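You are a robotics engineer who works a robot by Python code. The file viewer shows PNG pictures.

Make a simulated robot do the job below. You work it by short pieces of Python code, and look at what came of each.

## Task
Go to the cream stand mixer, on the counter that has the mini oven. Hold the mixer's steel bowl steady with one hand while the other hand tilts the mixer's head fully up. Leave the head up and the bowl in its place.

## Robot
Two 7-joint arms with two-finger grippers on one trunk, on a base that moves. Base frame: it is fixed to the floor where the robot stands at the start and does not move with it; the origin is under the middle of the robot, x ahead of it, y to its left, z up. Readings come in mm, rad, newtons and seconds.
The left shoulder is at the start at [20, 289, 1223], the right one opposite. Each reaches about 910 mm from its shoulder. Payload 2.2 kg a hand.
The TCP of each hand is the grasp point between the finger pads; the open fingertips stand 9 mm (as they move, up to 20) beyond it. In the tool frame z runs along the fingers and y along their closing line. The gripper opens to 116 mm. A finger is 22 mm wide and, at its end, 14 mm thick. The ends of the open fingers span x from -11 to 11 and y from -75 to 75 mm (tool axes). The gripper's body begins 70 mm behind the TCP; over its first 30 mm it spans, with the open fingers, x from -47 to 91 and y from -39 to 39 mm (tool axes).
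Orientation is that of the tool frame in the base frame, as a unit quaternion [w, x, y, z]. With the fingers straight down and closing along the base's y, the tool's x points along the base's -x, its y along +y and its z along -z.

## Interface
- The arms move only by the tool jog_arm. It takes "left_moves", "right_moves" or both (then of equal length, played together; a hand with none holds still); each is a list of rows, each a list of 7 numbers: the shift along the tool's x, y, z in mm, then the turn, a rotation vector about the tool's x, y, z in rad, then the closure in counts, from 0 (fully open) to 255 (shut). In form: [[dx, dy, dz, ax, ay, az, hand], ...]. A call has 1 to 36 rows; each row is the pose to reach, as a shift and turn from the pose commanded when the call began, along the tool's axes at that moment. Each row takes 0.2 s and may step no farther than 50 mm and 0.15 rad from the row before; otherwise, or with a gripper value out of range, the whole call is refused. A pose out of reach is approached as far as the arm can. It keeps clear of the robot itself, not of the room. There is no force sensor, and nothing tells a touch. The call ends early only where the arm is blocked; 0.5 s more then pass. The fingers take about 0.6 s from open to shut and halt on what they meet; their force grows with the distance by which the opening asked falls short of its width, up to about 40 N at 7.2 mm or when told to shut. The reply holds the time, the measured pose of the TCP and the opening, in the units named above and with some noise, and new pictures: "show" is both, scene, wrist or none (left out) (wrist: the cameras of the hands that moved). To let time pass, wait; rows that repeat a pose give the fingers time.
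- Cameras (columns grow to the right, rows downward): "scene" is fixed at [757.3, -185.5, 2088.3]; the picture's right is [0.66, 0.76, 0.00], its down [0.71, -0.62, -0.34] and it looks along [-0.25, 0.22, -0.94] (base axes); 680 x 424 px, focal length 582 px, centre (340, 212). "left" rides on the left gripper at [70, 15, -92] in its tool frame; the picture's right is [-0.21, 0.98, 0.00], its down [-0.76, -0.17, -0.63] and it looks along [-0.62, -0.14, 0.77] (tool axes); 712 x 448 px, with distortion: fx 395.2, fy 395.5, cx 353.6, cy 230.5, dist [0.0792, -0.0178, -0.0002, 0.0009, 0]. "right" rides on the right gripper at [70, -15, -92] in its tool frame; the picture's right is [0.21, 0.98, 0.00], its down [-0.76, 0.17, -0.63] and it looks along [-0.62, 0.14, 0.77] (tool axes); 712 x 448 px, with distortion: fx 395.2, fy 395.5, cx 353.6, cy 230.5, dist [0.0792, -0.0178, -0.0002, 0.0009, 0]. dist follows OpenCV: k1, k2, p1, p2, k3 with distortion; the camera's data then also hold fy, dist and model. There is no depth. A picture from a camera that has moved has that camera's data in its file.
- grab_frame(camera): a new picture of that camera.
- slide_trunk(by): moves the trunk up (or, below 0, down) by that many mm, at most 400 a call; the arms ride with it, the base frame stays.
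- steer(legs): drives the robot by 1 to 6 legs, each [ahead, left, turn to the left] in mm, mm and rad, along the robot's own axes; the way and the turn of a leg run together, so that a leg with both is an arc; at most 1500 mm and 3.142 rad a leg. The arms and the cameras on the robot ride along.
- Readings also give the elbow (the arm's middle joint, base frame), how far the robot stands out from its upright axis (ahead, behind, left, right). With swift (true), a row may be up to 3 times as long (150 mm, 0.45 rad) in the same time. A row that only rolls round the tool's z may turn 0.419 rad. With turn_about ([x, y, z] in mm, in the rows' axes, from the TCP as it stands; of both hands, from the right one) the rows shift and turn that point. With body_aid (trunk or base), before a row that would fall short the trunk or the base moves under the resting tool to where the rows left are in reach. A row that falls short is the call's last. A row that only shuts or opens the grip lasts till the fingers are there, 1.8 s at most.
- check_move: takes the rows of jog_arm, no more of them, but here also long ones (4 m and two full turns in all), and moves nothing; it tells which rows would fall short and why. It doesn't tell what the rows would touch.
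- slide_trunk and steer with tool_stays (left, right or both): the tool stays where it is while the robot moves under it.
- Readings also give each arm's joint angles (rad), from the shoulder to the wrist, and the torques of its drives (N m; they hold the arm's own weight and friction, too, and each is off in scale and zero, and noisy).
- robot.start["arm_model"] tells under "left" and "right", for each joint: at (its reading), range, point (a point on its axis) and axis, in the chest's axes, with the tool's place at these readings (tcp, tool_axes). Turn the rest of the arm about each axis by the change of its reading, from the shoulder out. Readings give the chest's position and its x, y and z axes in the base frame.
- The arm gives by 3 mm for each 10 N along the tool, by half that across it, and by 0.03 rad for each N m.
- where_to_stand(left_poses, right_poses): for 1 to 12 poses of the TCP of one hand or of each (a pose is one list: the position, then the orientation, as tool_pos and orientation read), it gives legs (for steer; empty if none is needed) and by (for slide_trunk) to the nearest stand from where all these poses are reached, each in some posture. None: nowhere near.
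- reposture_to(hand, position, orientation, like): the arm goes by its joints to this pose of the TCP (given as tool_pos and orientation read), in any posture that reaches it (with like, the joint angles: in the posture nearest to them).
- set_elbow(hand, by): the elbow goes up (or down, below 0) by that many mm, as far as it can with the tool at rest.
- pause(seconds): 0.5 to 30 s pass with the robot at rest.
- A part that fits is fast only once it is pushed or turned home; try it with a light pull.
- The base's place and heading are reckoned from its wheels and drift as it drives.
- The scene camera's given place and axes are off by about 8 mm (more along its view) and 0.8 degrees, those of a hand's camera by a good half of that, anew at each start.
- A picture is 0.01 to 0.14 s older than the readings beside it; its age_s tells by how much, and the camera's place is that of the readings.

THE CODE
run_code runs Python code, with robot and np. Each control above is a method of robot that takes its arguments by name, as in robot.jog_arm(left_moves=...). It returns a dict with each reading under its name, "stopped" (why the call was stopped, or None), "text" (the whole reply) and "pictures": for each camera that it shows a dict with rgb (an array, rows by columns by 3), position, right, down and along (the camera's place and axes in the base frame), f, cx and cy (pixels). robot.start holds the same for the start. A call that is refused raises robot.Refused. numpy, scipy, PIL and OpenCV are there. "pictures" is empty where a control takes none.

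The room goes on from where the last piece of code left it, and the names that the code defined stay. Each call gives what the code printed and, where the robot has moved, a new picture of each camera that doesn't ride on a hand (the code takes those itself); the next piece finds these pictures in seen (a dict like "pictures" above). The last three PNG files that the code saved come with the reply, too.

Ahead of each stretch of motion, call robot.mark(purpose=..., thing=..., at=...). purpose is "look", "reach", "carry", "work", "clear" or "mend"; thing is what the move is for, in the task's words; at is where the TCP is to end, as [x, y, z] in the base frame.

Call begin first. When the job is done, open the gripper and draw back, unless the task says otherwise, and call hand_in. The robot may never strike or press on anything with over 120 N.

Request:
begin()

```text
The code runs in /workdir/runs/start0.
time: 0.0
left_tool_pos: [452.9, 142.4, 1468.8]
left_orientation: [0.0, 0.0, 1.0, 0.0]
left_grip_width: 114.4
left_joint angles: [2.733, 0.117, 0.792, 1.018, -0.387, -1.881, 0.604]
left_joint torques: [14.51, 1.19, 3.56, -8.21, 0.13, 0.27, 0.03]
left_elbow: [185.5, 306.3, 1548.5]
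right_tool_pos: [381.4, -128.0, 1530.2]
right_orientation: [-0.001, 0.0, 1.0, 0.0]
right_grip_width: 114.5
right_joint angles: [2.937, 0.009, 0.597, 0.983, -0.134, -1.988, 0.531]
right_joint torques: [11.09, 2.12, 0.84, -6.19, 0.03, 0.15, 0.05]
right_elbow: [119.7, -275.3, 1572.8]
trunk travel left (down, up): [-367.0, 123.0]
robot x, y, heading: [-0.5, 1.0, 0.001]
stands out: [506.0, 305.0, 393.0, 357.0]
chest position: [3.6, 0.6, 1222.1]
chest axes: [[1.0, 0.0, -0.0031], [0.0, 1.0, -0.0002], [0.0031, 0.0002, 1.0]]
at 0 s; pictures: scene
```

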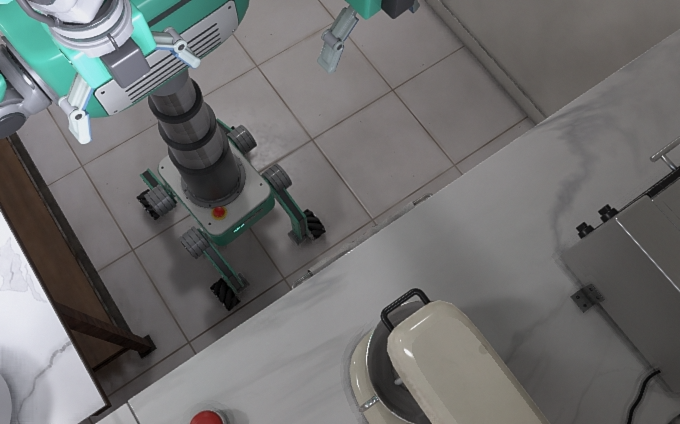

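```python
from PIL import Image
import json
def save(p,name,scale=1):
    im=Image.fromarray(p['rgb'])
    if scale!=1: im=im.resize((int(im.width*scale),int(im.height*scale)),Image.LANCZOS)
    im.save(name)
print(robot.start.keys())
print(robot.start['arm_model'])
P0={}
for c in ['scene','left','right']:
    r=robot.grab_frame(camera=c)
    p=r['pictures'][c]; P0[c]=p
    print(c,{k:v for k,v in p.items() if k!='rgb'})
    save(p,f'{c}0.png',2)
print(r['text'])
```

```text
dict_keys(['stopped', 'text', 'time', 'left_tool_pos', 'left_orientation', 'left_grip_width', 'left_joint angles', 'left_joint torques', 'left_elbow', 'right_tool_pos', 'right_orientation', 'right_grip_width', 'right_joint angles', 'right_joint torques', 'right_elbow', 'trunk travel left (down, up)', 'robot x, y, heading', 'stands out', 'chest position', 'chest axes', 'pictures', 'arm_model'])
{'left': {'at': [2.73371, 0.11746, 0.79203, 1.0177, -0.38711, -1.88059, 0.60319], 'range': [[-1.15192, 2.96706], [-0.40143, 2.56563], [-2.56563, 2.56563], [0.03491, 2.51327], [-2.86234, 2.86234], [-2.00713, 2.00713], [-3.00197, 3.00197]], 'point': [[16.2, 215.4, 1.1], [16.2, 288.3, 1.1], [58.9, 301.1, 100.8], [179.8, 308.8, 327.2], [263.2, 265.5, 388.0], [442.1, 142.1, 458.7], [442.4, 142.1, 403.7]], 'axis': [[0.0, -1.0, -0.0002], [-0.9192, -0.0001, 0.3938], [-0.3911, -0.1169, -0.9129], [0.6218, 0.6977, -0.3558], [-0.7828, 0.54, -0.3093], [-0.5669, -0.8238, -0.0034], [-0.0058, -0.0002, 1.0]], 'slides': [False, False, False, False, False, False, False], 'tcp': [443.3, 142.1, 251.1], 'tool_axes': [[-1.0, -0.0004, -0.0058], [-0.0004, 1.0, 0.0002], [0.0058, 0.0002, -1.0]]}, 'right': {'at': [2.93652, 0.00855, 0.59743, 0.98297, -0.13456, -1.98793, 0.53145], 'range': [[-1.15192, 2.96706], [-0.40143, 2.56563], [-2.56563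, 2.56563], [0.03491, 2.51327], [-2.86234, 2.86234], [-2.00713, 2.00713], [-3.00197, 3.00197]], 'point': [[16.2, -215.9, 1.0], [16.2, -288.8, 1.0], [38.1, -289.8, 108.0], [114.6, -274.4, 352.6], [190.3, -234.6, 424.9], [369.9, -128.7, 518.4], [370.1, -128.7, 463.4]], 'axis': [[0.0, -1.0, -0.0002], [0.9797, 0.0, -0.2006], [0.2006, -0.0087, 0.9796], [-0.5496, 0.8268, 0.1199], [0.7861, 0.4633, 0.4092], [0.5067, -0.8621, 0.0025], [0.0051, 0.0001, -1.0]], 'slides': [False, False, False, False, False, False, False], 'tcp': [370.9, -128.7, 310.7], 'tool_axes': [[-1.0, 0.0, -0.0051], [0.0, 1.0, 0.0001], [0.0051, 0.0001, -1.0]]}}
scene {'position': array([ 757.3, -185.5, 2088.3]), 'right': array([0.6555, 0.7552, 0.    ]), 'down': array([ 0.7114, -0.6175, -0.3356]), 'along': array([-0.2534,  0.22  , -0.942 ]), 'f': 582.5, 'cx': 340.0, 'cy': 212.0, 'age_s': 0.085}
left {'position': array([ 381.9,  158.7, 1561.1]), 'right': array([ 2.141e-01,  9.768e-01, -5.000e-04]), 'down': array([ 0.7571, -0.1657,  0.6319]), 'along': array([ 0.6172, -0.1357, -0.775 ]), 'f': 395.2, 'cx': 353.6, 'cy': 230.5, 'fy': 395.5, 'dist': array([ 0.0792, -0.0178, -0.0002,  0.0009,  0.    ]), 'model': 'radial', 'age_s': 0.088}
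right {'position': array([ 311.4, -142.9, 1621.8]), 'right': array([-0.2153,  0.9765, -0.0011]), 'down': array([0.7571, 0.1676, 0.6314]), 'along': array([ 0.6168,  0.1351, -0.7754]), 'f': 395.2, 'cx': 353.6, 'cy': 230.5, 'fy': 395.5, 'dist': array([ 0.0792, -0.0178, -0.0002,  0.0009,  0.    ]), 'model': 'radial', 'age_s': 0.081}
taken
at 0 s; pictures: scene0.png, left0.png, right0.png
```

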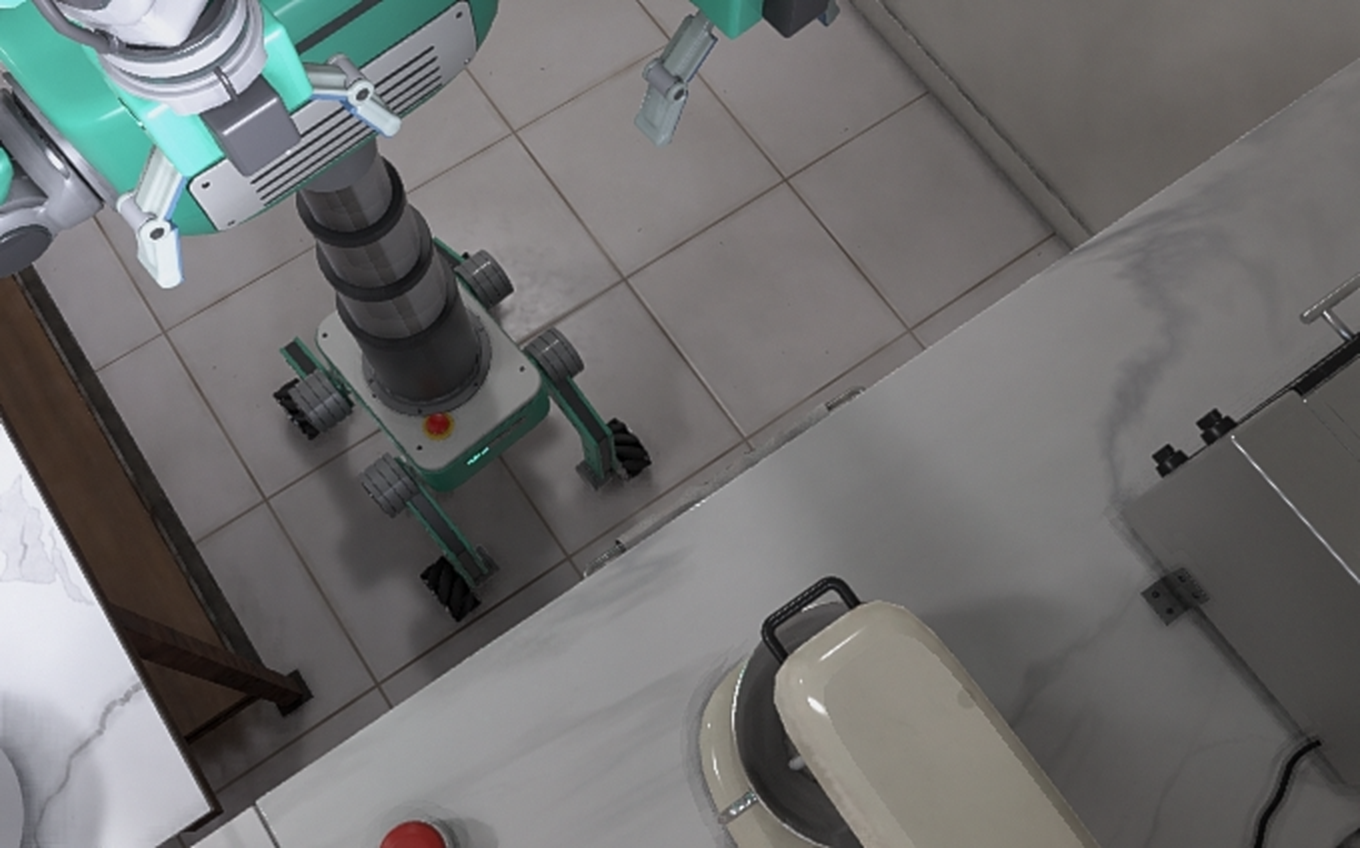

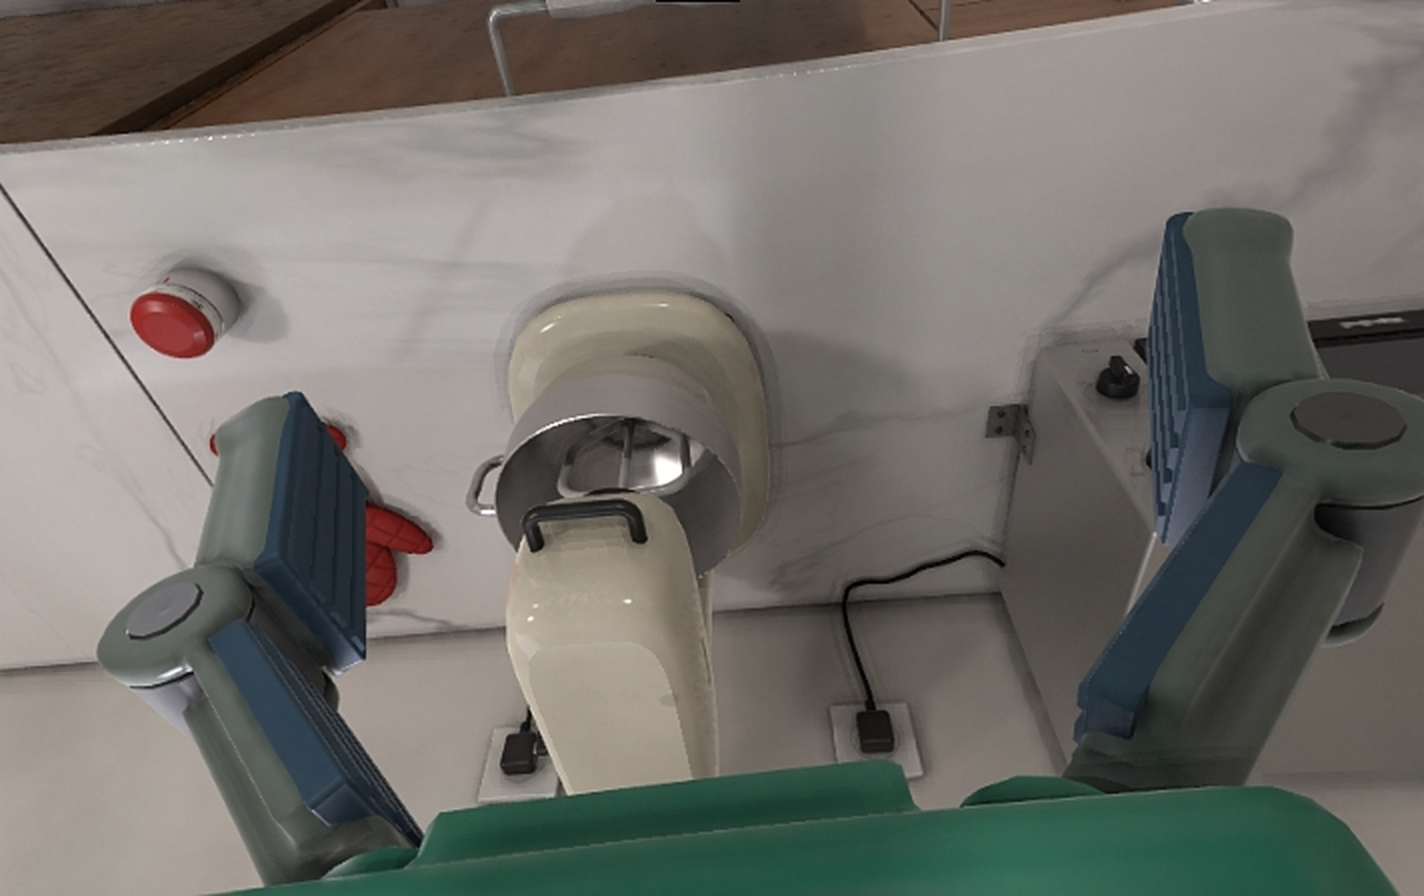

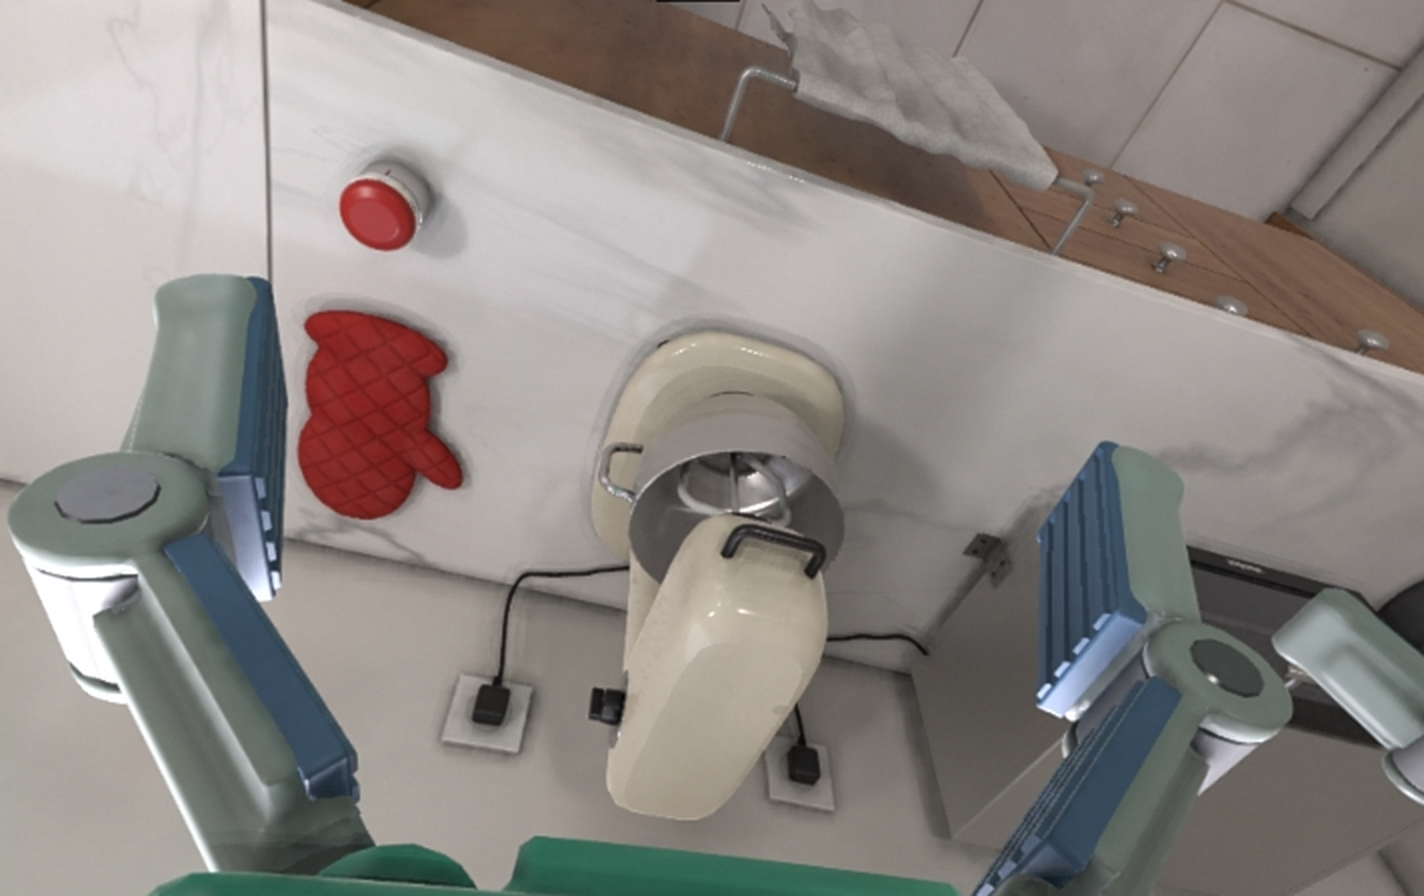

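```python
import cv2
from PIL import ImageDraw
def crop(p,box,name,s=6,grid=10,gamma=1.0):
    x0,y0,x1,y1=box
    a=p['rgb'].astype(float)/255
    a=(a**gamma*255).astype(np.uint8)
    im=Image.fromarray(a).crop(box).resize(((x1-x0)*s,(y1-y0)*s),Image.BICUBIC)
    d=ImageDraw.Draw(im)
    if grid:
        for x in range((x0//grid+1)*grid,x1,grid):
            X=(x-x0+.5)*s
            d.line([(X,0),(X,8)],fill=(255,255,0)); d.text((X-8,9),str(x),fill=(255,255,0))
        for y in range((y0//grid+1)*grid,y1,grid):
            Y=(y-y0+.5)*s
            d.line([(0,Y),(8,Y)],fill=(255,255,0)); d.text((10,Y-5),str(y),fill=(255,255,0))
    im.save(name); return im
crop(P0['scene'],(330,270,570,424),'a.png',6)
crop(P0['left'],(215,130,415,410),'b.png',5)
crop(P0['right'],(270,150,450,420),'c.png',5)
```

```text
at 0 s; pictures: a.png, b.png, c.png
```

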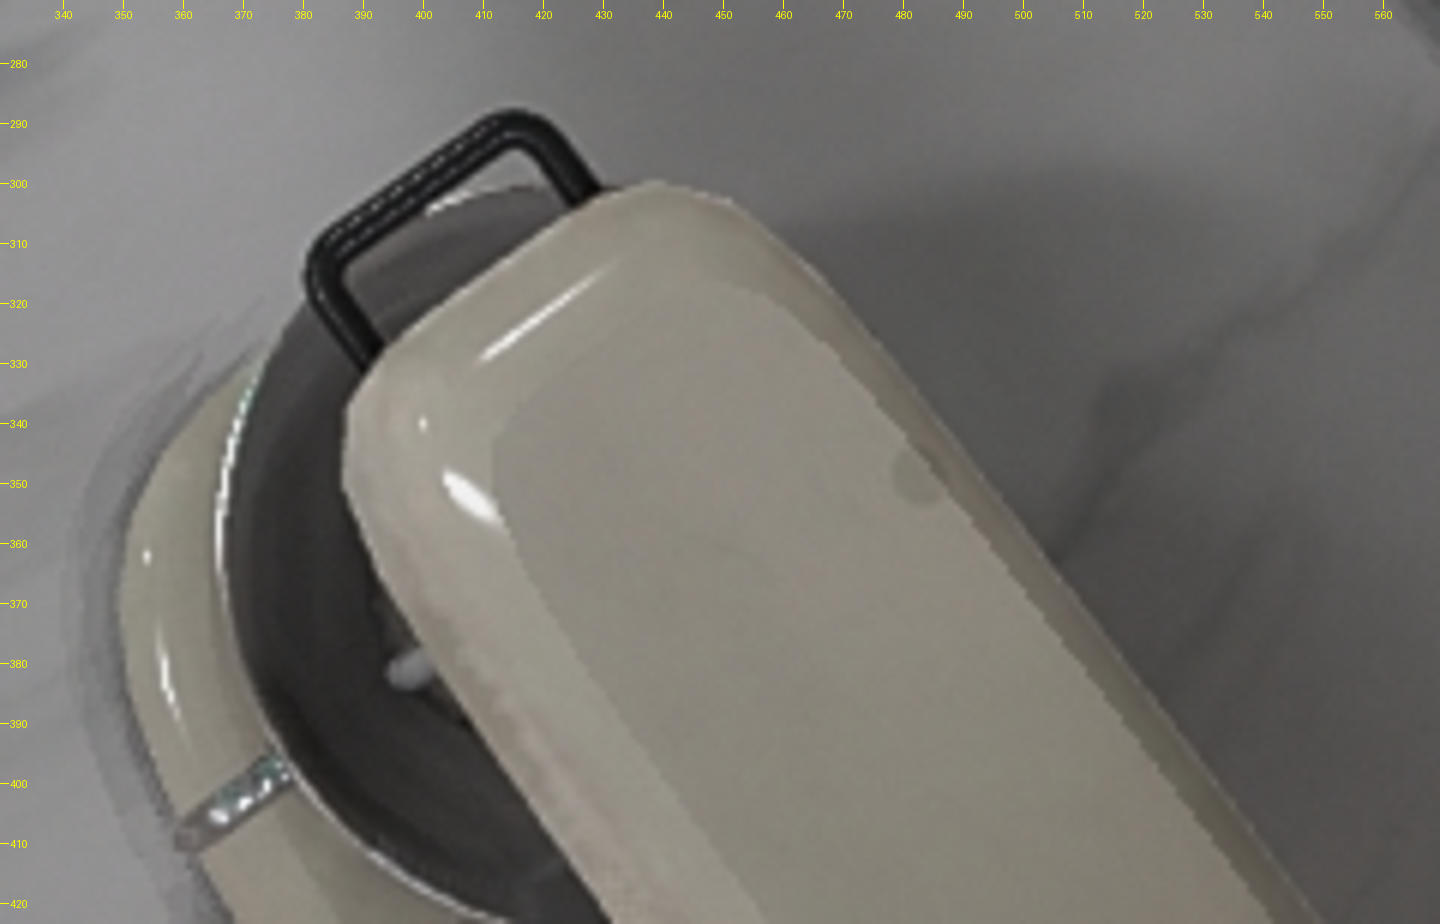

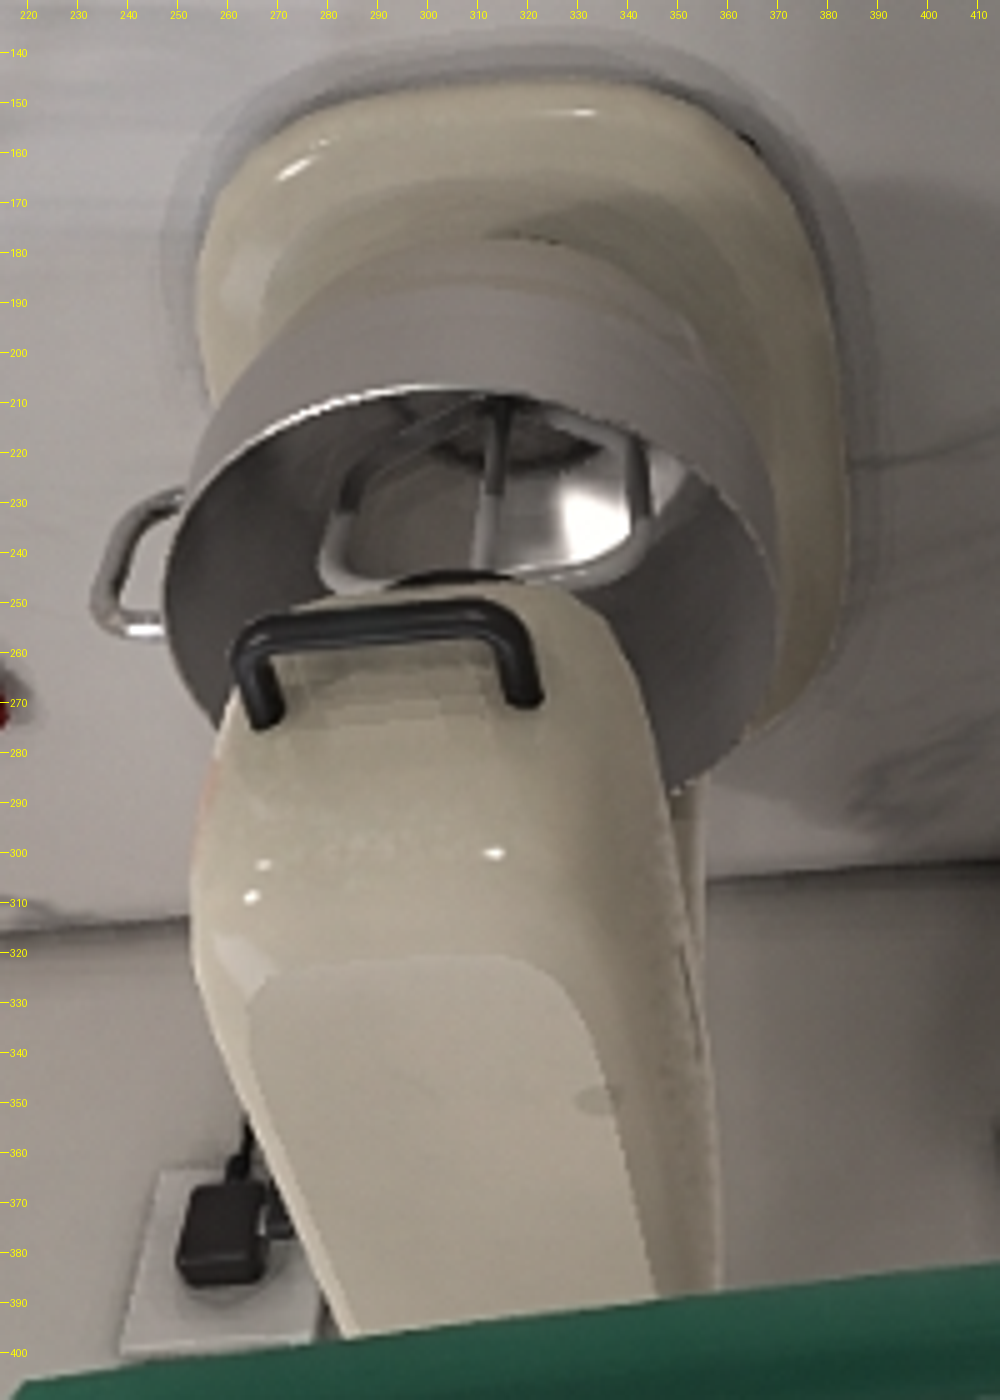

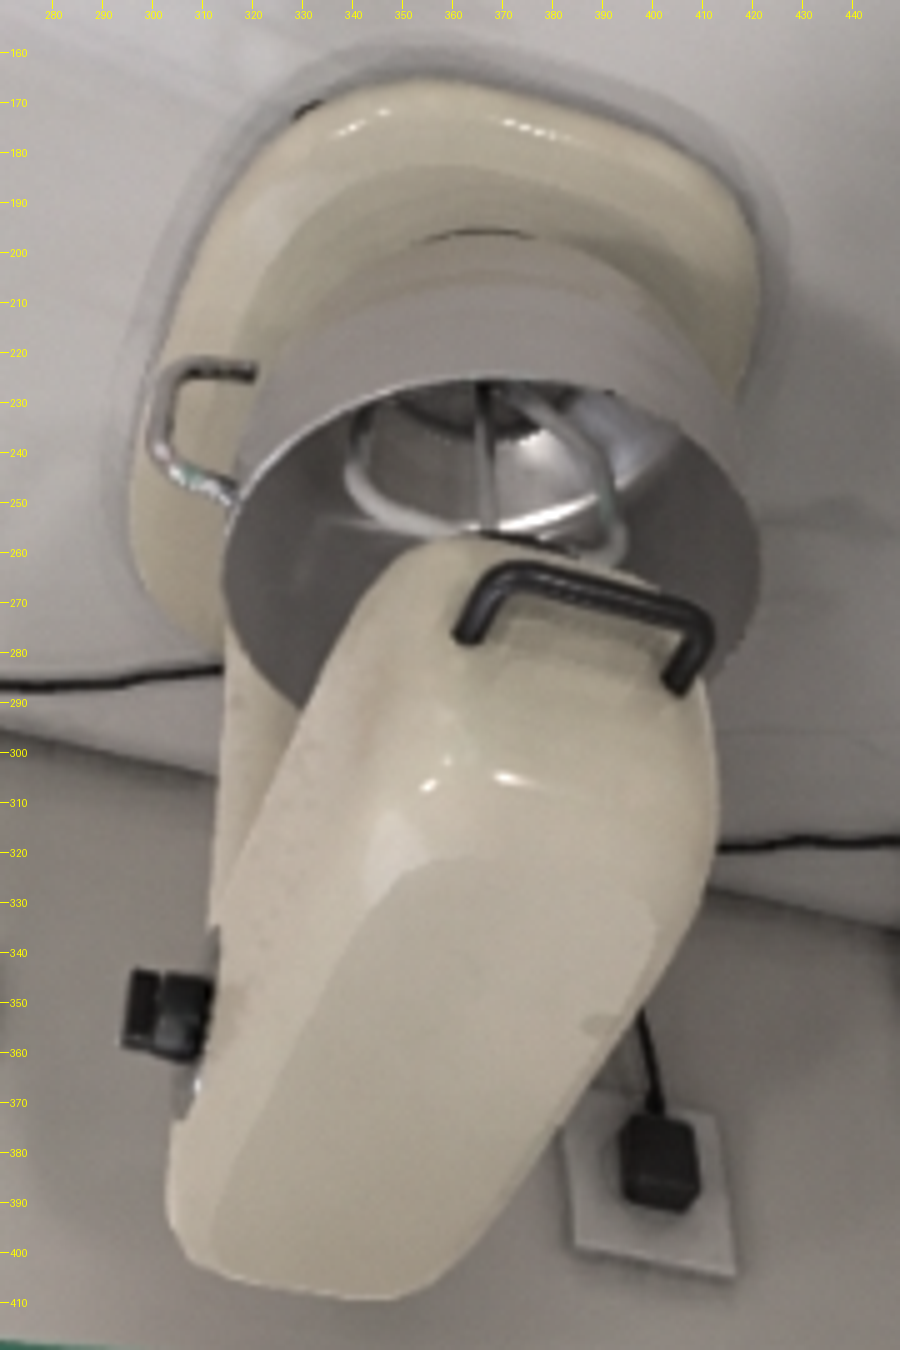

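```python
from scipy.optimize import least_squares
from scipy.spatial.transform import Rotation as Rot
np.set_printoptions(precision=3,suppress=True,linewidth=160)
def KD(p):
    K=np.array([[p['f'],0,p['cx']],[0,p.get('fy',p['f']),p['cy']],[0,0,1.]])
    return K,np.array(p.get('dist',np.zeros(5)),float)
def Rcam(p):
    R=np.array([p['right'],p['down'],p['along']],float).T
    u,s,vt=np.linalg.svd(R); return u@vt
def ray(p,uv):
    K,D=KD(p)
    n=cv2.undistortPoints(np.array([[uv]],float),K,D)[0,0]
    d=Rcam(p)@np.array([n[0],n[1],1.]); return np.array(p['position'],float),d/np.linalg.norm(d)
def proj(p,X):
    X=np.atleast_2d(np.array(X,float)); K,D=KD(p)
    Xc=(X-p['position'])@Rcam(p)
    return cv2.projectPoints(Xc,np.zeros(3),np.zeros(3),K,D)[0][:,0]
def tri(obs):
    A=np.zeros((3,3));b=np.zeros(3)
    for p,uv in obs:
        o,d=ray(p,uv);M=np.eye(3)-np.outer(d,d);A+=M;b+=M@o
    X=np.linalg.solve(A,b)
    return X,[np.round(proj(p,X)[0]-uv,1) for p,uv in obs]
def onz(p,uv,z):
    o,d=ray(p,uv);return o+d*(z-o[2])/d[2]
S,L,R_=P0['scene'],P0['left'],P0['right']
pts={'hbendR':[(L,(265.5,257.5)),(R_,(372,264.5)),(S,(383.5,314))],
'hbendL':[(L,(315,253)),(R_,(409.5,275)),(S,(415,291))],
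'rootR':[(L,(267.5,273)),(R_,(363.5,276.5))],
'rootL':[(L,(319.5,269)),(R_,(404.5,287))],
'spot':[(L,(334,350)),(R_,(389,354)),(S,(482,349))],
'bh_up_out':[(L,(236,253)),(R_,(302,242)),(S,(362,407))],
'bh_up_root':[(L,(247,255.5)),(R_,(316.5,249.5)),(S,(377,397.5))],
'bh_lo_root':[(L,(251,229)),(R_,(320,224))],
'bh_lo_out':[(L,(240,234)),(R_,(304.5,225))],
'plug_oven':[(L,(437,366)),(R_,(401.5,383))],
'plug_mixer':[(L,(258.5,377)),(R_,(244.5,352))],
'bracket':[(L,(502,210)),(R_,(491,272)),(S,(581,299))],
'timer':[(L,(85.5,161)),(R_,(188.5,106))],
'knob':[(L,(271,374)),(R_,(306,353))],
}
for k,o in pts.items(): print(k,*tri(o), '| LR only',tri(o[:2])[0])
```

```text
hbendR [ 691.532  -29.795 1201.957] [array([-6.2,  4.1]), array([ 1.6, -5.3]), array([ 5.5, -0.4])] | LR only [ 703.233  -27.374 1192.035]
hbendL [ 697.759   30.958 1202.672] [array([-7.4,  4.8]), array([ 2.9, -6. ]), array([ 5.8, -0.3])] | LR only [ 714.244   35.123 1188.227]
rootR [ 729.755  -34.228 1192.895] [array([0.3, 4.8]), array([ 0.9, -4.1])] | LR only [ 729.755  -34.228 1192.895]
rootL [ 739.778   34.285 1191.038] [array([0.4, 5.1]), array([ 0.9, -4.2])] | LR only [ 739.778   34.285 1191.038]
spot [ 821.033   29.22  1257.836] [array([-4.9,  4. ]), array([ 2.4, -4.6]), array([4. , 0.1])] | LR only [ 838.638   31.626 1247.437]
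bh_up_out [ 773.188 -135.061 1082.912] [array([-6.3,  3.6]), array([ 0.4, -5.5]), array([ 7.6, -1.1])] | LR only [ 787.747 -133.118 1070.014]
bh_up_root [ 775.144 -109.444 1094.615] [array([-3.5,  4.4]), array([-0.5, -5.5]), array([ 5.5, -1.7])] | LR only [ 780.244 -105.836 1091.296]
bh_lo_root [ 767.39  -105.692 1036.071] [array([0.3, 3.8]), array([ 0.9, -3.3])] | LR only [ 767.39  -105.692 1036.071]
bh_lo_out [ 781.42  -133.403 1027.606] [array([0.3, 4.3]), array([ 1.1, -3.8])] | LR only [ 781.42  -133.403 1027.606]
plug_oven [1174.658  168.712 1086.566] [array([0.8, 4.3]), array([ 0.3, -3.8])] | LR only [1174.658  168.712 1086.566]
plug_mixer [1121.659 -215.269 1091.684] [array([0.1, 3.3]), array([ 0.7, -3.1])] | LR only [1121.659 -215.269 1091.684]
bracket [905.296 334.91  928.335] [array([-4.4,  3.9]), array([ 2.7, -3.6]), array([ 3. , -0.7])] | LR only [933.585 352.541 897.571]
timer [ 626.549 -357.958  957.871] [array([0.7, 4.1]), array([ 1.1, -3.9])] | LR only [ 626.549 -357.958  957.871]
knob [ 921.385  -94.167 1213.646] [array([0.1, 1.7]), array([ 0.2, -1.5])] | LR only [ 921.385  -94.167 1213.646]
at 0 s; pictures: none, as the robot has not moved
```

```python
def avg(c,n=6):
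    ps=[robot.grab_frame(camera=c)['pictures'][c] for i in range(n)]
    p=dict(ps[0]); p['rgb']=np.mean([q['rgb'].astype(float) for q in ps],0).round().astype(np.uint8)
    for k in ['position','right','down','along']: p[k]=np.mean([q[k] for q in ps],0)
    return p
S,L,R_=avg('scene'),avg('left'),avg('right')
print(L['position'],L['along'],R_['position'],R_['along'])
crop(R_,(340,0,712,200),'a.png',4,20)
crop(S,(260,130,680,330),'b.png',4,20)
crop(L,(220,0,712,240),'c.png',3,20)
```

```text
[ 381.9  158.7 1561.1] [ 0.617 -0.136 -0.775] [ 311.4 -142.9 1621.8] [ 0.617  0.135 -0.775]
at 0 s; pictures: a.png, b.png, c.png
```

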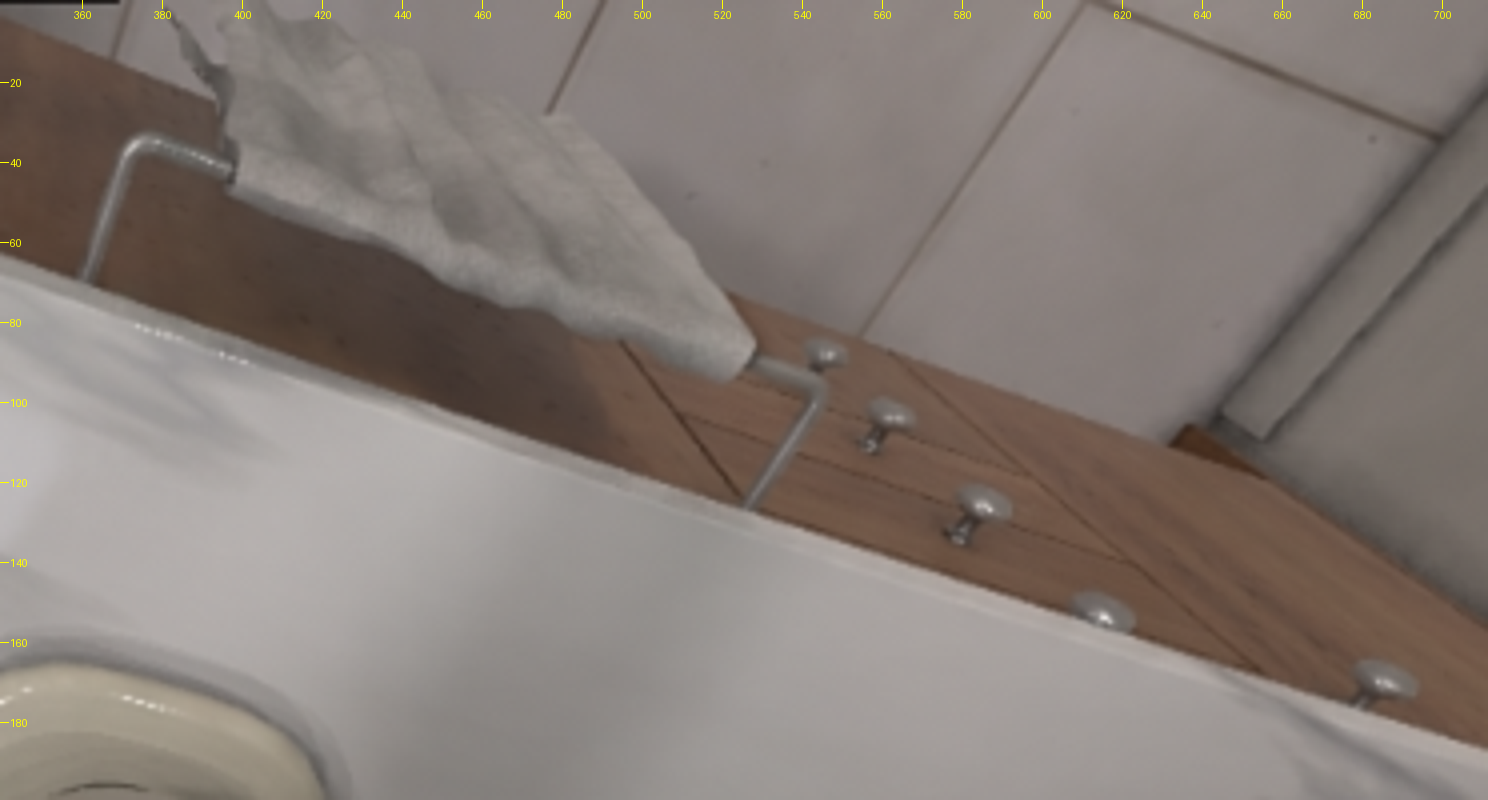

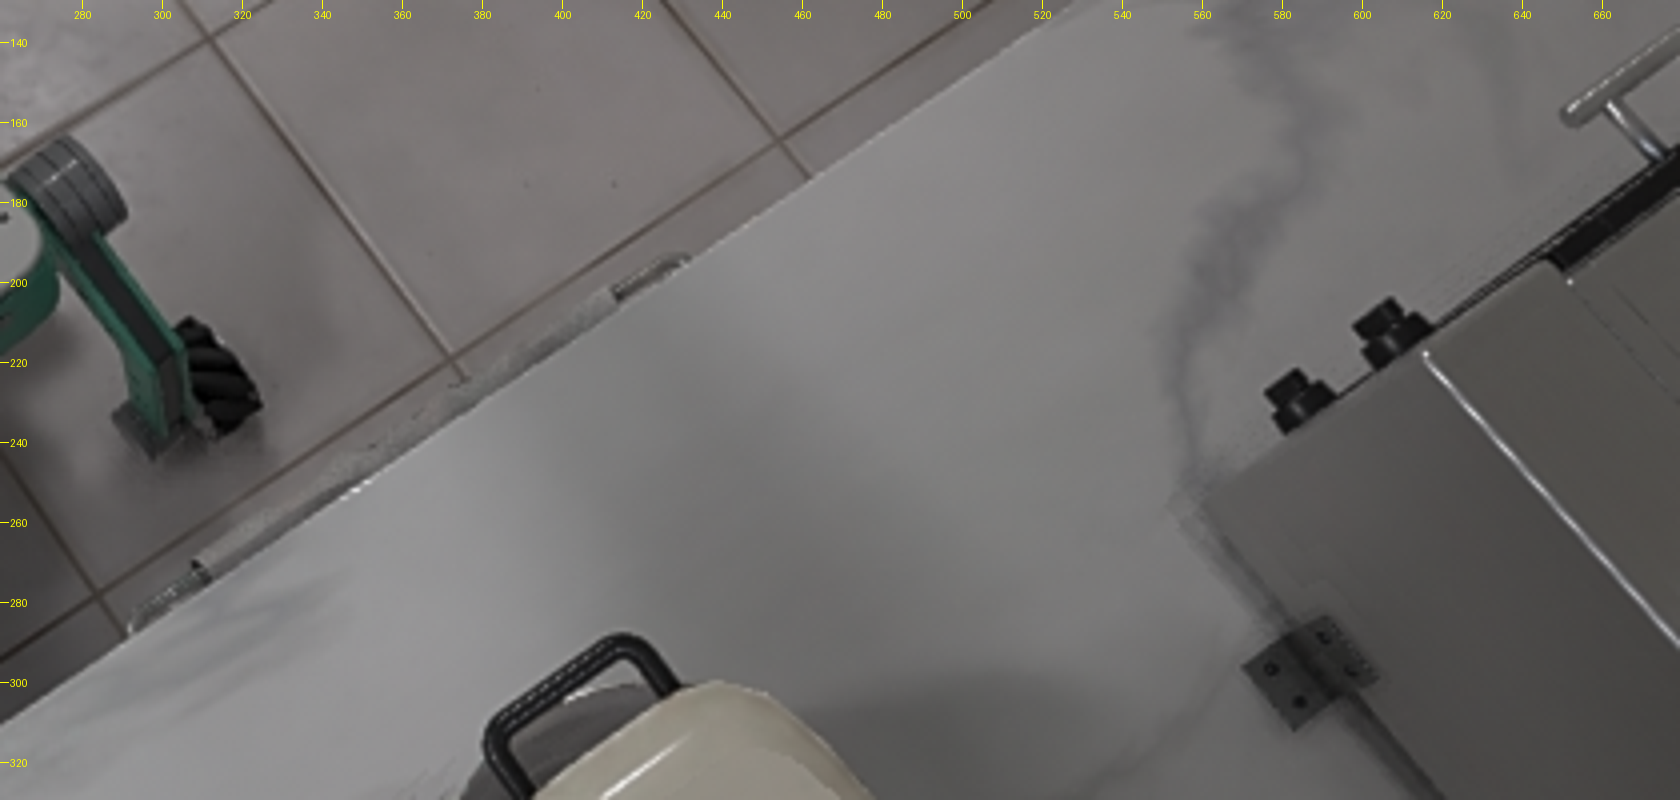

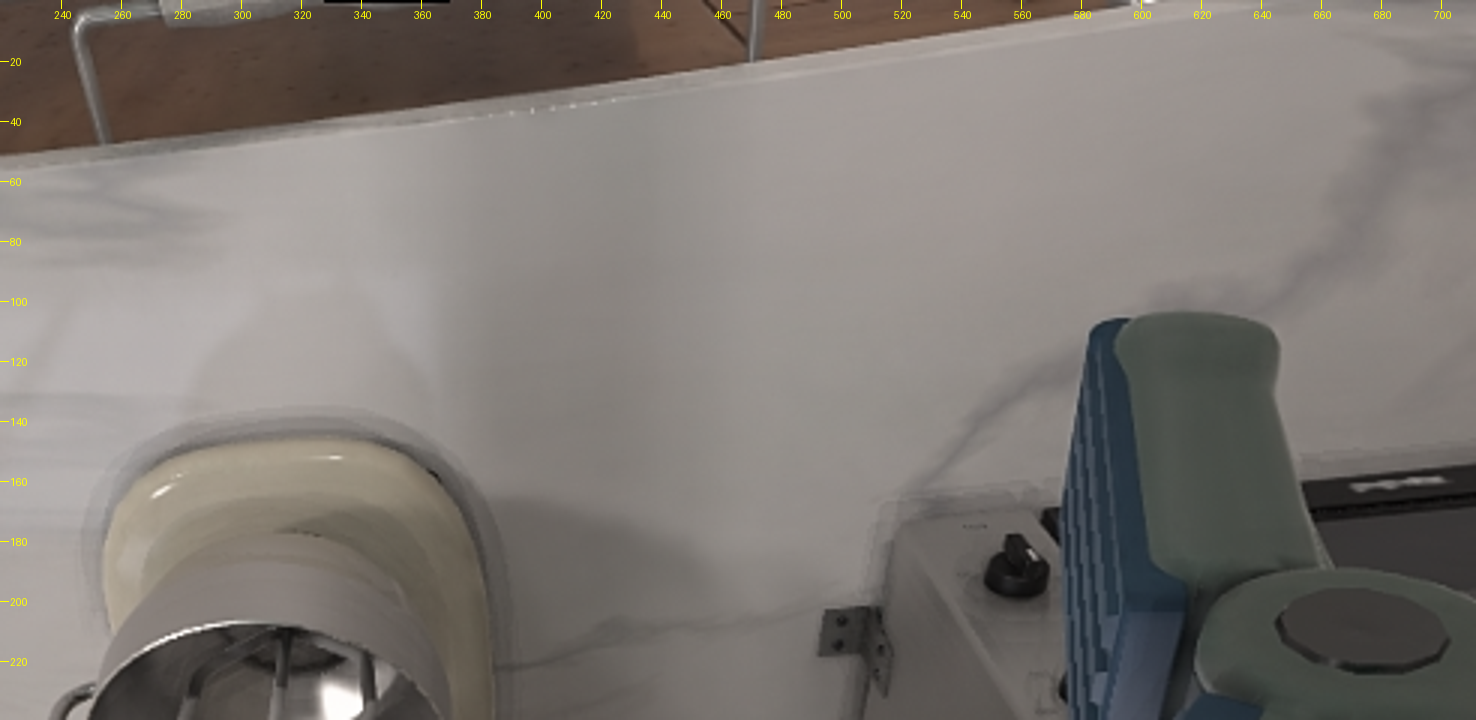

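```python
def multi(items,name):
    ims=[crop(p,b,'tmp.jpg',s,10,g) for p,b,s,g in items]
    W=sum(i.width for i in ims);H=max(i.height for i in ims)
    o=Image.new('RGB',(W,H));x=0
    for i in ims:o.paste(i,(x,0));x+=i.width
    o.save(name)
multi([(R_,(470,255,520,305),10,.7),(L,(480,190,530,240),10,.7),(S,(560,270,610,320),10,.7)],'a.png')
multi([(R_,(160,70,230,135),7,1),(L,(55,125,125,190),7,1),(S,(175,380,245,424),7,1)],'b.png')
multi([(R_,(210,320,280,390),6,1),(L,(225,345,295,415),6,1),(R_,(370,350,430,420),6,1),(L,(405,335,475,405),6,1)],'c.png')
```

```text
at 0 s; pictures: a.png, b.png, c.png
```

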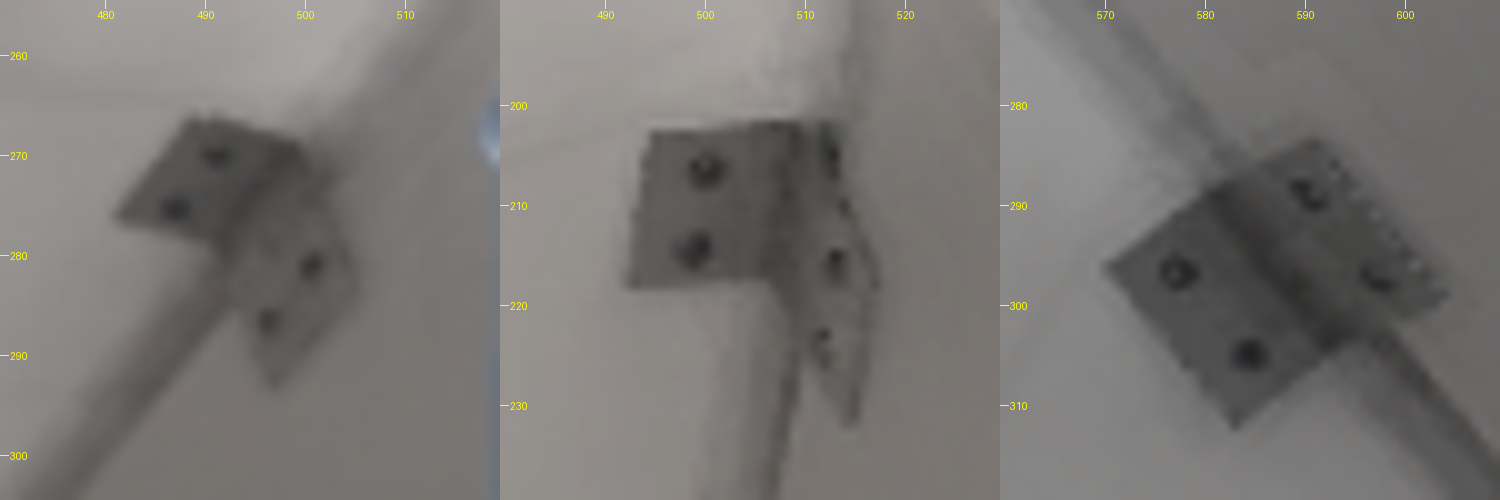

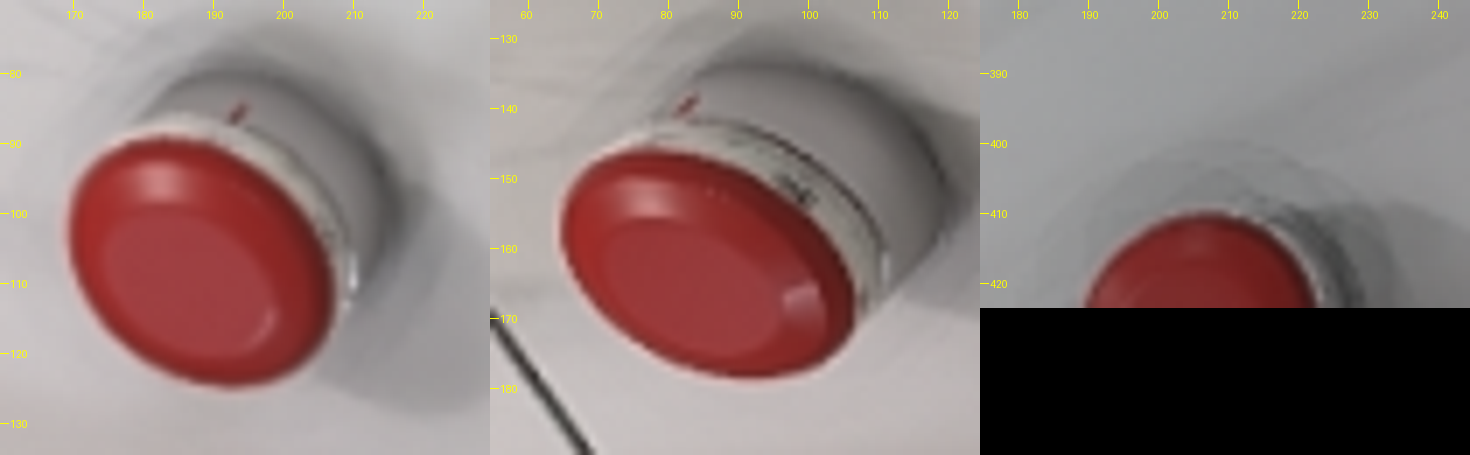

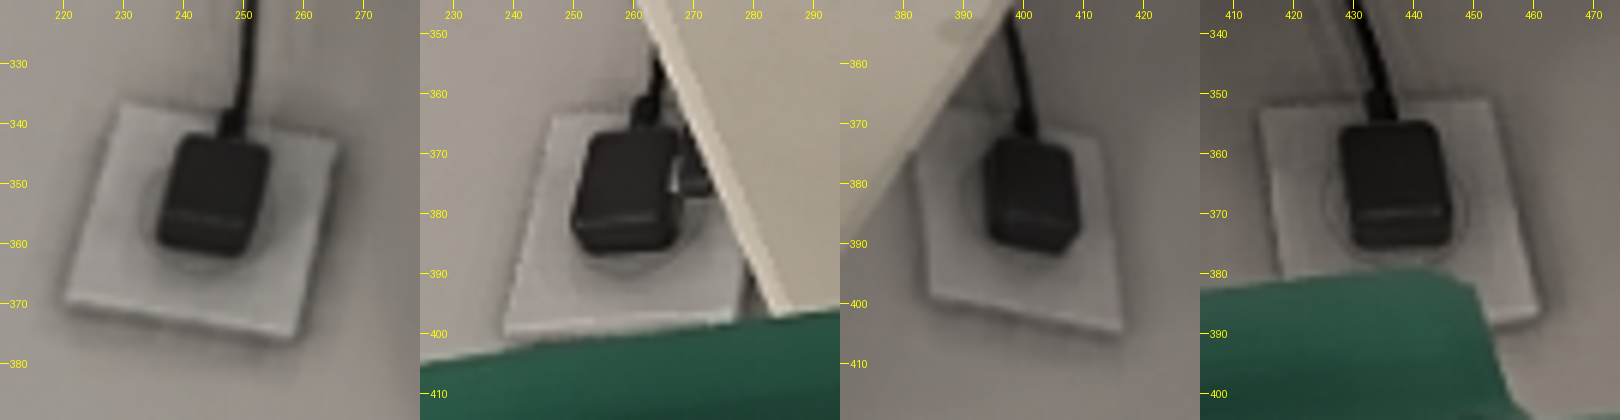

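```python
print(onz(R_,(611,0),0),onz(S,(454,164.5),0),onz(S,(373,219),0),onz(S,(284,278),0),onz(S,(312,139),0))
cams={'S':S,'L':L,'R':R_}
obs={'hbendR':{'L':(265.5,257.5),'R':(372,264.5),'S':(383.5,314)},
'hbendL':{'L':(315,253),'R':(409.5,275),'S':(415,291)},
'rootR':{'L':(267.5,273),'R':(363.5,276.5)},
'rootL':{'L':(319.5,269),'R':(404.5,287)},
'spot':{'L':(334,350),'R':(389,354),'S':(482.5,349)},
'bh_up_out':{'L':(236,253),'R':(302,242),'S':(362,407)},
'bh_lo_root':{'L':(251,229),'R':(320,224)},
's1':{'R':(491.1,270),'L':(500.1,206.4),'S':(577.3,296.7)},
's2':{'R':(487,275.5),'L':(498.9,214.4),'S':(584.4,304.9)},
's3':{'R':(500.7,281),'L':(513.1,215.7),'S':(590.3,288.6)},
's4':{'R':(496.3,286.6),'L':(511.8,224),'S':(597.4,297.2)},
'c1':{'R':(480.7,276.3),'L':(492,218.4),'S':(583,312.5)},
'c2':{'R':(488.5,266),'L':(494.4,202.5),'S':(569.6,296)},
'tick':{'R':(193.4,85.7),'L':(82.7,139.6)},
'ttop':{'R':(186,110),'L':(83.3,165.3)},
'so1':{'R':(220.3,369.5),'L':(238.3,400)},
'so2':{'R':(229.7,336.5),'L':(246.5,363.5)},
'so3':{'R':(416.5,404.7),'L':(461,387)},
'so4':{'R':(412.7,372.5),'L':(452.7,351)},
'pl1':{'R':(248.5,338),'L':(262.3,361)},
'pl2':{'R':(400.3,368),'L':(434,350)},
'rail':{'R':(375.5,35.5),'L':(247,8),'S':(293.5,283.5)},
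'towL':{'R':(528,88),'S':(414,203)},
'towR':{'R':(397.5,42),'L':(273,4),'S':(310,272.5)},
'tile':{'R':(611,0),'S':(454,164.5)},
}
def adj(p,x):
    q=dict(p);R=Rcam(p)@Rot.from_rotvec(x[3:6]).as_matrix()
    q['position']=p['position']+Rcam(p)@x[:3];q['right'],q['down'],q['along']=R.T
    return q
names=list(obs);cn=['S','L','R']
X0=np.array([tri([(cams[c],uv) for c,uv in obs[n].items()])[0] for n in names])
sig={'S':np.r_[6,6,10,[.010]*3],'L':np.r_[3.5,3.5,5,[.007]*3],'R':np.r_[3.5,3.5,5,[.007]*3]}
loose={'hbendR':1.2,'hbendL':1.2,'rootR':1,'rootL':1,'bh_up_out':1.5,'bh_lo_root':1.5,'rail':1.5,'towL':2,'towR':2,'tile':1}
def res(v):
    C={c:adj(cams[c],v[6*i:6*i+6]) for i,c in enumerate(cn)};X=v[18:].reshape(-1,3)
    r=[v[6*i:6*i+6]/sig[c] for i,c in enumerate(cn)]
    for n,x in zip(names,X):
        for c,uv in obs[n].items(): r.append((proj(C[c],x)[0]-uv)/loose.get(n,.5))
    I=names.index
    r.append([X[I('tile')][2]/2,(X[I('so1')][2]-X[I('so3')][2])/1,(X[I('so2')][2]-X[I('so4')][2])/1,(X[I('hbendR')][2]-X[I('hbendL')][2])/1])
    return np.concatenate(r)
s=least_squares(res,np.r_[np.zeros(18),X0.ravel()],x_scale='jac')
print(s.cost,s.x[:18].reshape(3,6))
C0={c:adj(cams[c],s.x[6*i:6*i+6]) for i,c in enumerate(cn)}
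cov=np.linalg.inv(s.jac.T@s.jac);sd=np.sqrt(np.diag(cov))[18:].reshape(-1,3)
for n,x,e in zip(names,s.x[18:].reshape(-1,3),sd): print(n,x.round(1),e.round(1),[np.round(proj(C0[c],x)[0]-uv,1) for c,uv in obs[n].items()])
camx={c:s.x[6*i:6*i+6].copy() for i,c in enumerate(cn)}
```

```text
[400.72  789.899   0.   ] [339.145 769.2     0.   ] [298.739 378.174   0.   ] [254.77  -20.517   0.   ] [-110.748  420.316    0.   ]
11.714638994440733 [[ 3.789  5.833 12.648 -0.007  0.016 -0.003]
 [ 0.401  3.041  0.137 -0.005  0.     0.   ]
 [ 0.956 -3.056 -5.87   0.007  0.001 -0.005]]
hbendR [ 704.2  -27.6 1189.8] [4.6 3.4 4.7] [array([ 0.4, -0.1]), array([-0.6,  0. ]), array([-0.1, -0.2])]
hbendL [ 711.    34.8 1189.7] [4.6 3.4 4.7] [array([-0.9,  0.5]), array([ 0.1, -0.8]), array([ 1.2, -0.4])]
rootR [ 728.9  -34.  1192.8] [5.2 3.5 5.3] [array([-0., -0.]), array([-0.,  0.])]
rootL [ 737.9   34.7 1191.7] [5.3 3.4 5.3] [array([0. , 0.1]), array([ 0. , -0.1])]
spot [ 834.5   32.7 1250. ] [5.1 3.4 4.4] [array([ 0.1, -0.2]), array([0.1, 0.4]), array([-0.2,  0.2])]
bh_up_out [ 786.8 -134.4 1069.3] [5.6 4.1 6.5] [array([-0.8,  0. ]), array([ 0. , -0.5]), array([ 1. , -0.1])]
bh_lo_root [ 768.5 -106.8 1033.2] [7.3 4.6 8.9] [array([-0. , -0.4]), array([-0.1,  0.5])]
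s1 [920.5 347.9 899.2] [6.5 5.5 7.1] [array([ 0. , -0.2]), array([-0.1,  0.1]), array([ 0.1, -0.1])]
s2 [941.1 346.1 899.2] [6.6 5.5 7.1] [array([-0.1, -0.2]), array([0. , 0.1]), array([ 0.1, -0.1])]
s3 [922.1 363.9 933. ] [6.4 5.5 6.8] [array([ 0., -0.]), array([0.2, 0.1]), array([-0.2,  0.2])]
s4 [942.8 361.8 933.2] [6.6 5.5 6.9] [array([-0.1, -0. ]), array([0.1, 0.1]), array([-0.1,  0. ])]
c1 [949.7 332.8 897.6] [6.6 5.4 7.2] [array([-0.3,  0. ]), array([ 0.1, -0. ]), array([ 0. , -0.1])]
c2 [909.4 337.1 898. ] [6.4 5.4 7.1] [array([ 0.3, -0.4]), array([-0.1,  0.3]), array([-0. ,  0.1])]
tick [ 601.1 -362.5  927. ] [4.9 5.2 7.1] [array([ 0., -0.]), array([0., 0.])]
ttop [ 632.8 -366.4  958.4] [5.  5.2 6.8] [array([ 0. , -0.1]), array([0. , 0.1])]
so1 [1134.5 -257.  1131.7] [8.1 5.3 6.1] [array([-0.1, -0.1]), array([0.1, 0.1])]
so2 [1133.1 -257.9 1047.6] [8.4 5.4 6.8] [array([ 0.1, -0.2]), array([-0. ,  0.2])]
so3 [1183.2  207.7 1131.6] [8.9 5.2 6.1] [array([0.1, 0.1]), array([-0.1, -0. ])]
so4 [1183.2  208.1 1047.7] [9.1 5.4 6.8] [array([-0.1,  0.2]), array([ 0. , -0.2])]
pl1 [1121.2 -214.1 1054.3] [8.6 5.1 6.9] [array([-0. ,  0.1]), array([-0. , -0.1])]
pl2 [1161.4  167.9 1054.3] [9.3 5.  7.1] [array([-0. ,  0.2]), array([-0. , -0.2])]
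rail [491.7 -59.9 756.9] [ 5.1  4.5 10.9] [array([0. , 0.8]), array([-0.6, -1. ]), array([0.6, 0.5])]
towL [525.  291.7 740.9] [ 6.   8.4 16.5] [array([-0.3, -0.1]), array([ 0.2, -0.3])]
towR [495.5 -13.6 751.8] [ 5.4  4.7 12.7] [array([-0.4,  1.2]), array([-0.5, -1.3]), array([0.7, 0.2])]
tile [380.4 782.7  -0. ] [8.5 8.5 2. ] [array([0., 0.]), array([-0., -0.])]
at 0 s; pictures: none, as the robot has not moved
```

```python
cS,cL,cR=C0['S'],C0['L'],C0['R']
for nm,p,uvs in [('edge S',cS,[(260,310),(360,246),(460,176),(527,130),(680,29)]),('edge R',cR,[(340,66),(440,101),(560,142),(700,186)]),('edge L',cL,[(220,56),(360,41),(560,13)]),('back R',cR,[(150,272),(310,306),(440,333)]),('back L',cL,[(190,319),(360,305),(490,296)])]:
    print(nm,[onz(p,u,897).round(0) for u in uvs])
# rim
rim=[(cS,[(366,360),(369,340),(372,389),(380,401),(392,412),(410,422.5),(380,319),(403,304),(415,301)]),
(cL,[(247.5,250),(252,234),(263,220),(280,210.5),(300,206.7),(320,208),(342,217),(360,231),(369.5,250),(364,275),(350,288),(252,268)]),
(cR,[(314.5,264),(318,249),(330,236),(350,227.5),(370,225),(392,228),(410,239),(421,258),(416,279),(320,281),(328,290)])]
def rr(v):
    return [np.linalg.norm(onz(p,u,v[2])[:2]-v[:2])-v[3] for p,us in rim for u in us]
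s2=least_squares(rr,[790,0,1100,100]);print(s2.x,np.round(s2.fun,1))
# head top outline
for uv in [(312,397),(330,403),(355,404),(352,323),(365,320.5),(398,330),(340,337)]: print('top',onz(cR,uv,1250).round(0))
for uv in [(264,330),(270,324),(315,320.5),(330,332),(345,388)]: print('topL',onz(cL,uv,1250).round(0))
crop(cR,(280,270,380,420),'a.png',8,10,1.3)
crop(cL,(320,260,400,400),'b.png',8,10,1.3)
```

```text
edge S [array([ 516., -159.,  897.]), array([548.,  83., 897.]), array([573., 356., 897.]), array([593., 551., 897.]), array([ 649., 1037.,  897.])]
edge R [array([ 520., -122.,  897.]), array([540.,  71., 897.]), array([569., 327., 897.]), array([602., 653., 897.])]
edge L [array([527., -89., 897.]), array([552., 132., 897.]), array([582., 424., 897.])]
back R [array([1121., -491.,  897.]), array([1164.,  -77.,  897.]), array([1196.,  315.,  897.])]
back L [array([1122., -444.,  897.]), array([1166.,    4.,  897.]), array([1200.,  328.,  897.])]
[ 801.331   -7.658 1091.876   99.612] [ 0.8  0.8  2.3  1.7  0.7  1.7  1.9  0.1 -0.3 -1.5 -2.5 -1.   0.3  0.7  0.9 -1.3 -0.9 -0.1  0.6  1.   0.3 -1.5 -0.2 -0.  -1.4 -1.   1.   0.2  0.4 -0.8 -1.8
 -1. ]
top [ 990.  -68. 1250.]
top [1003.  -32. 1250.]
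top [ 996.   13. 1250.]
top [ 771.  -42. 1250.]
top [ 761.  -25. 1250.]
top [ 772.   29. 1250.]
top [ 808.  -53. 1250.]
topL [ 773.  -44. 1250.]
topL [ 763.  -33. 1250.]
topL [ 769.   25. 1250.]
topL [ 795.   37. 1250.]
topL [ 932.   25. 1250.]
at 0 s; pictures: a.png, b.png
```

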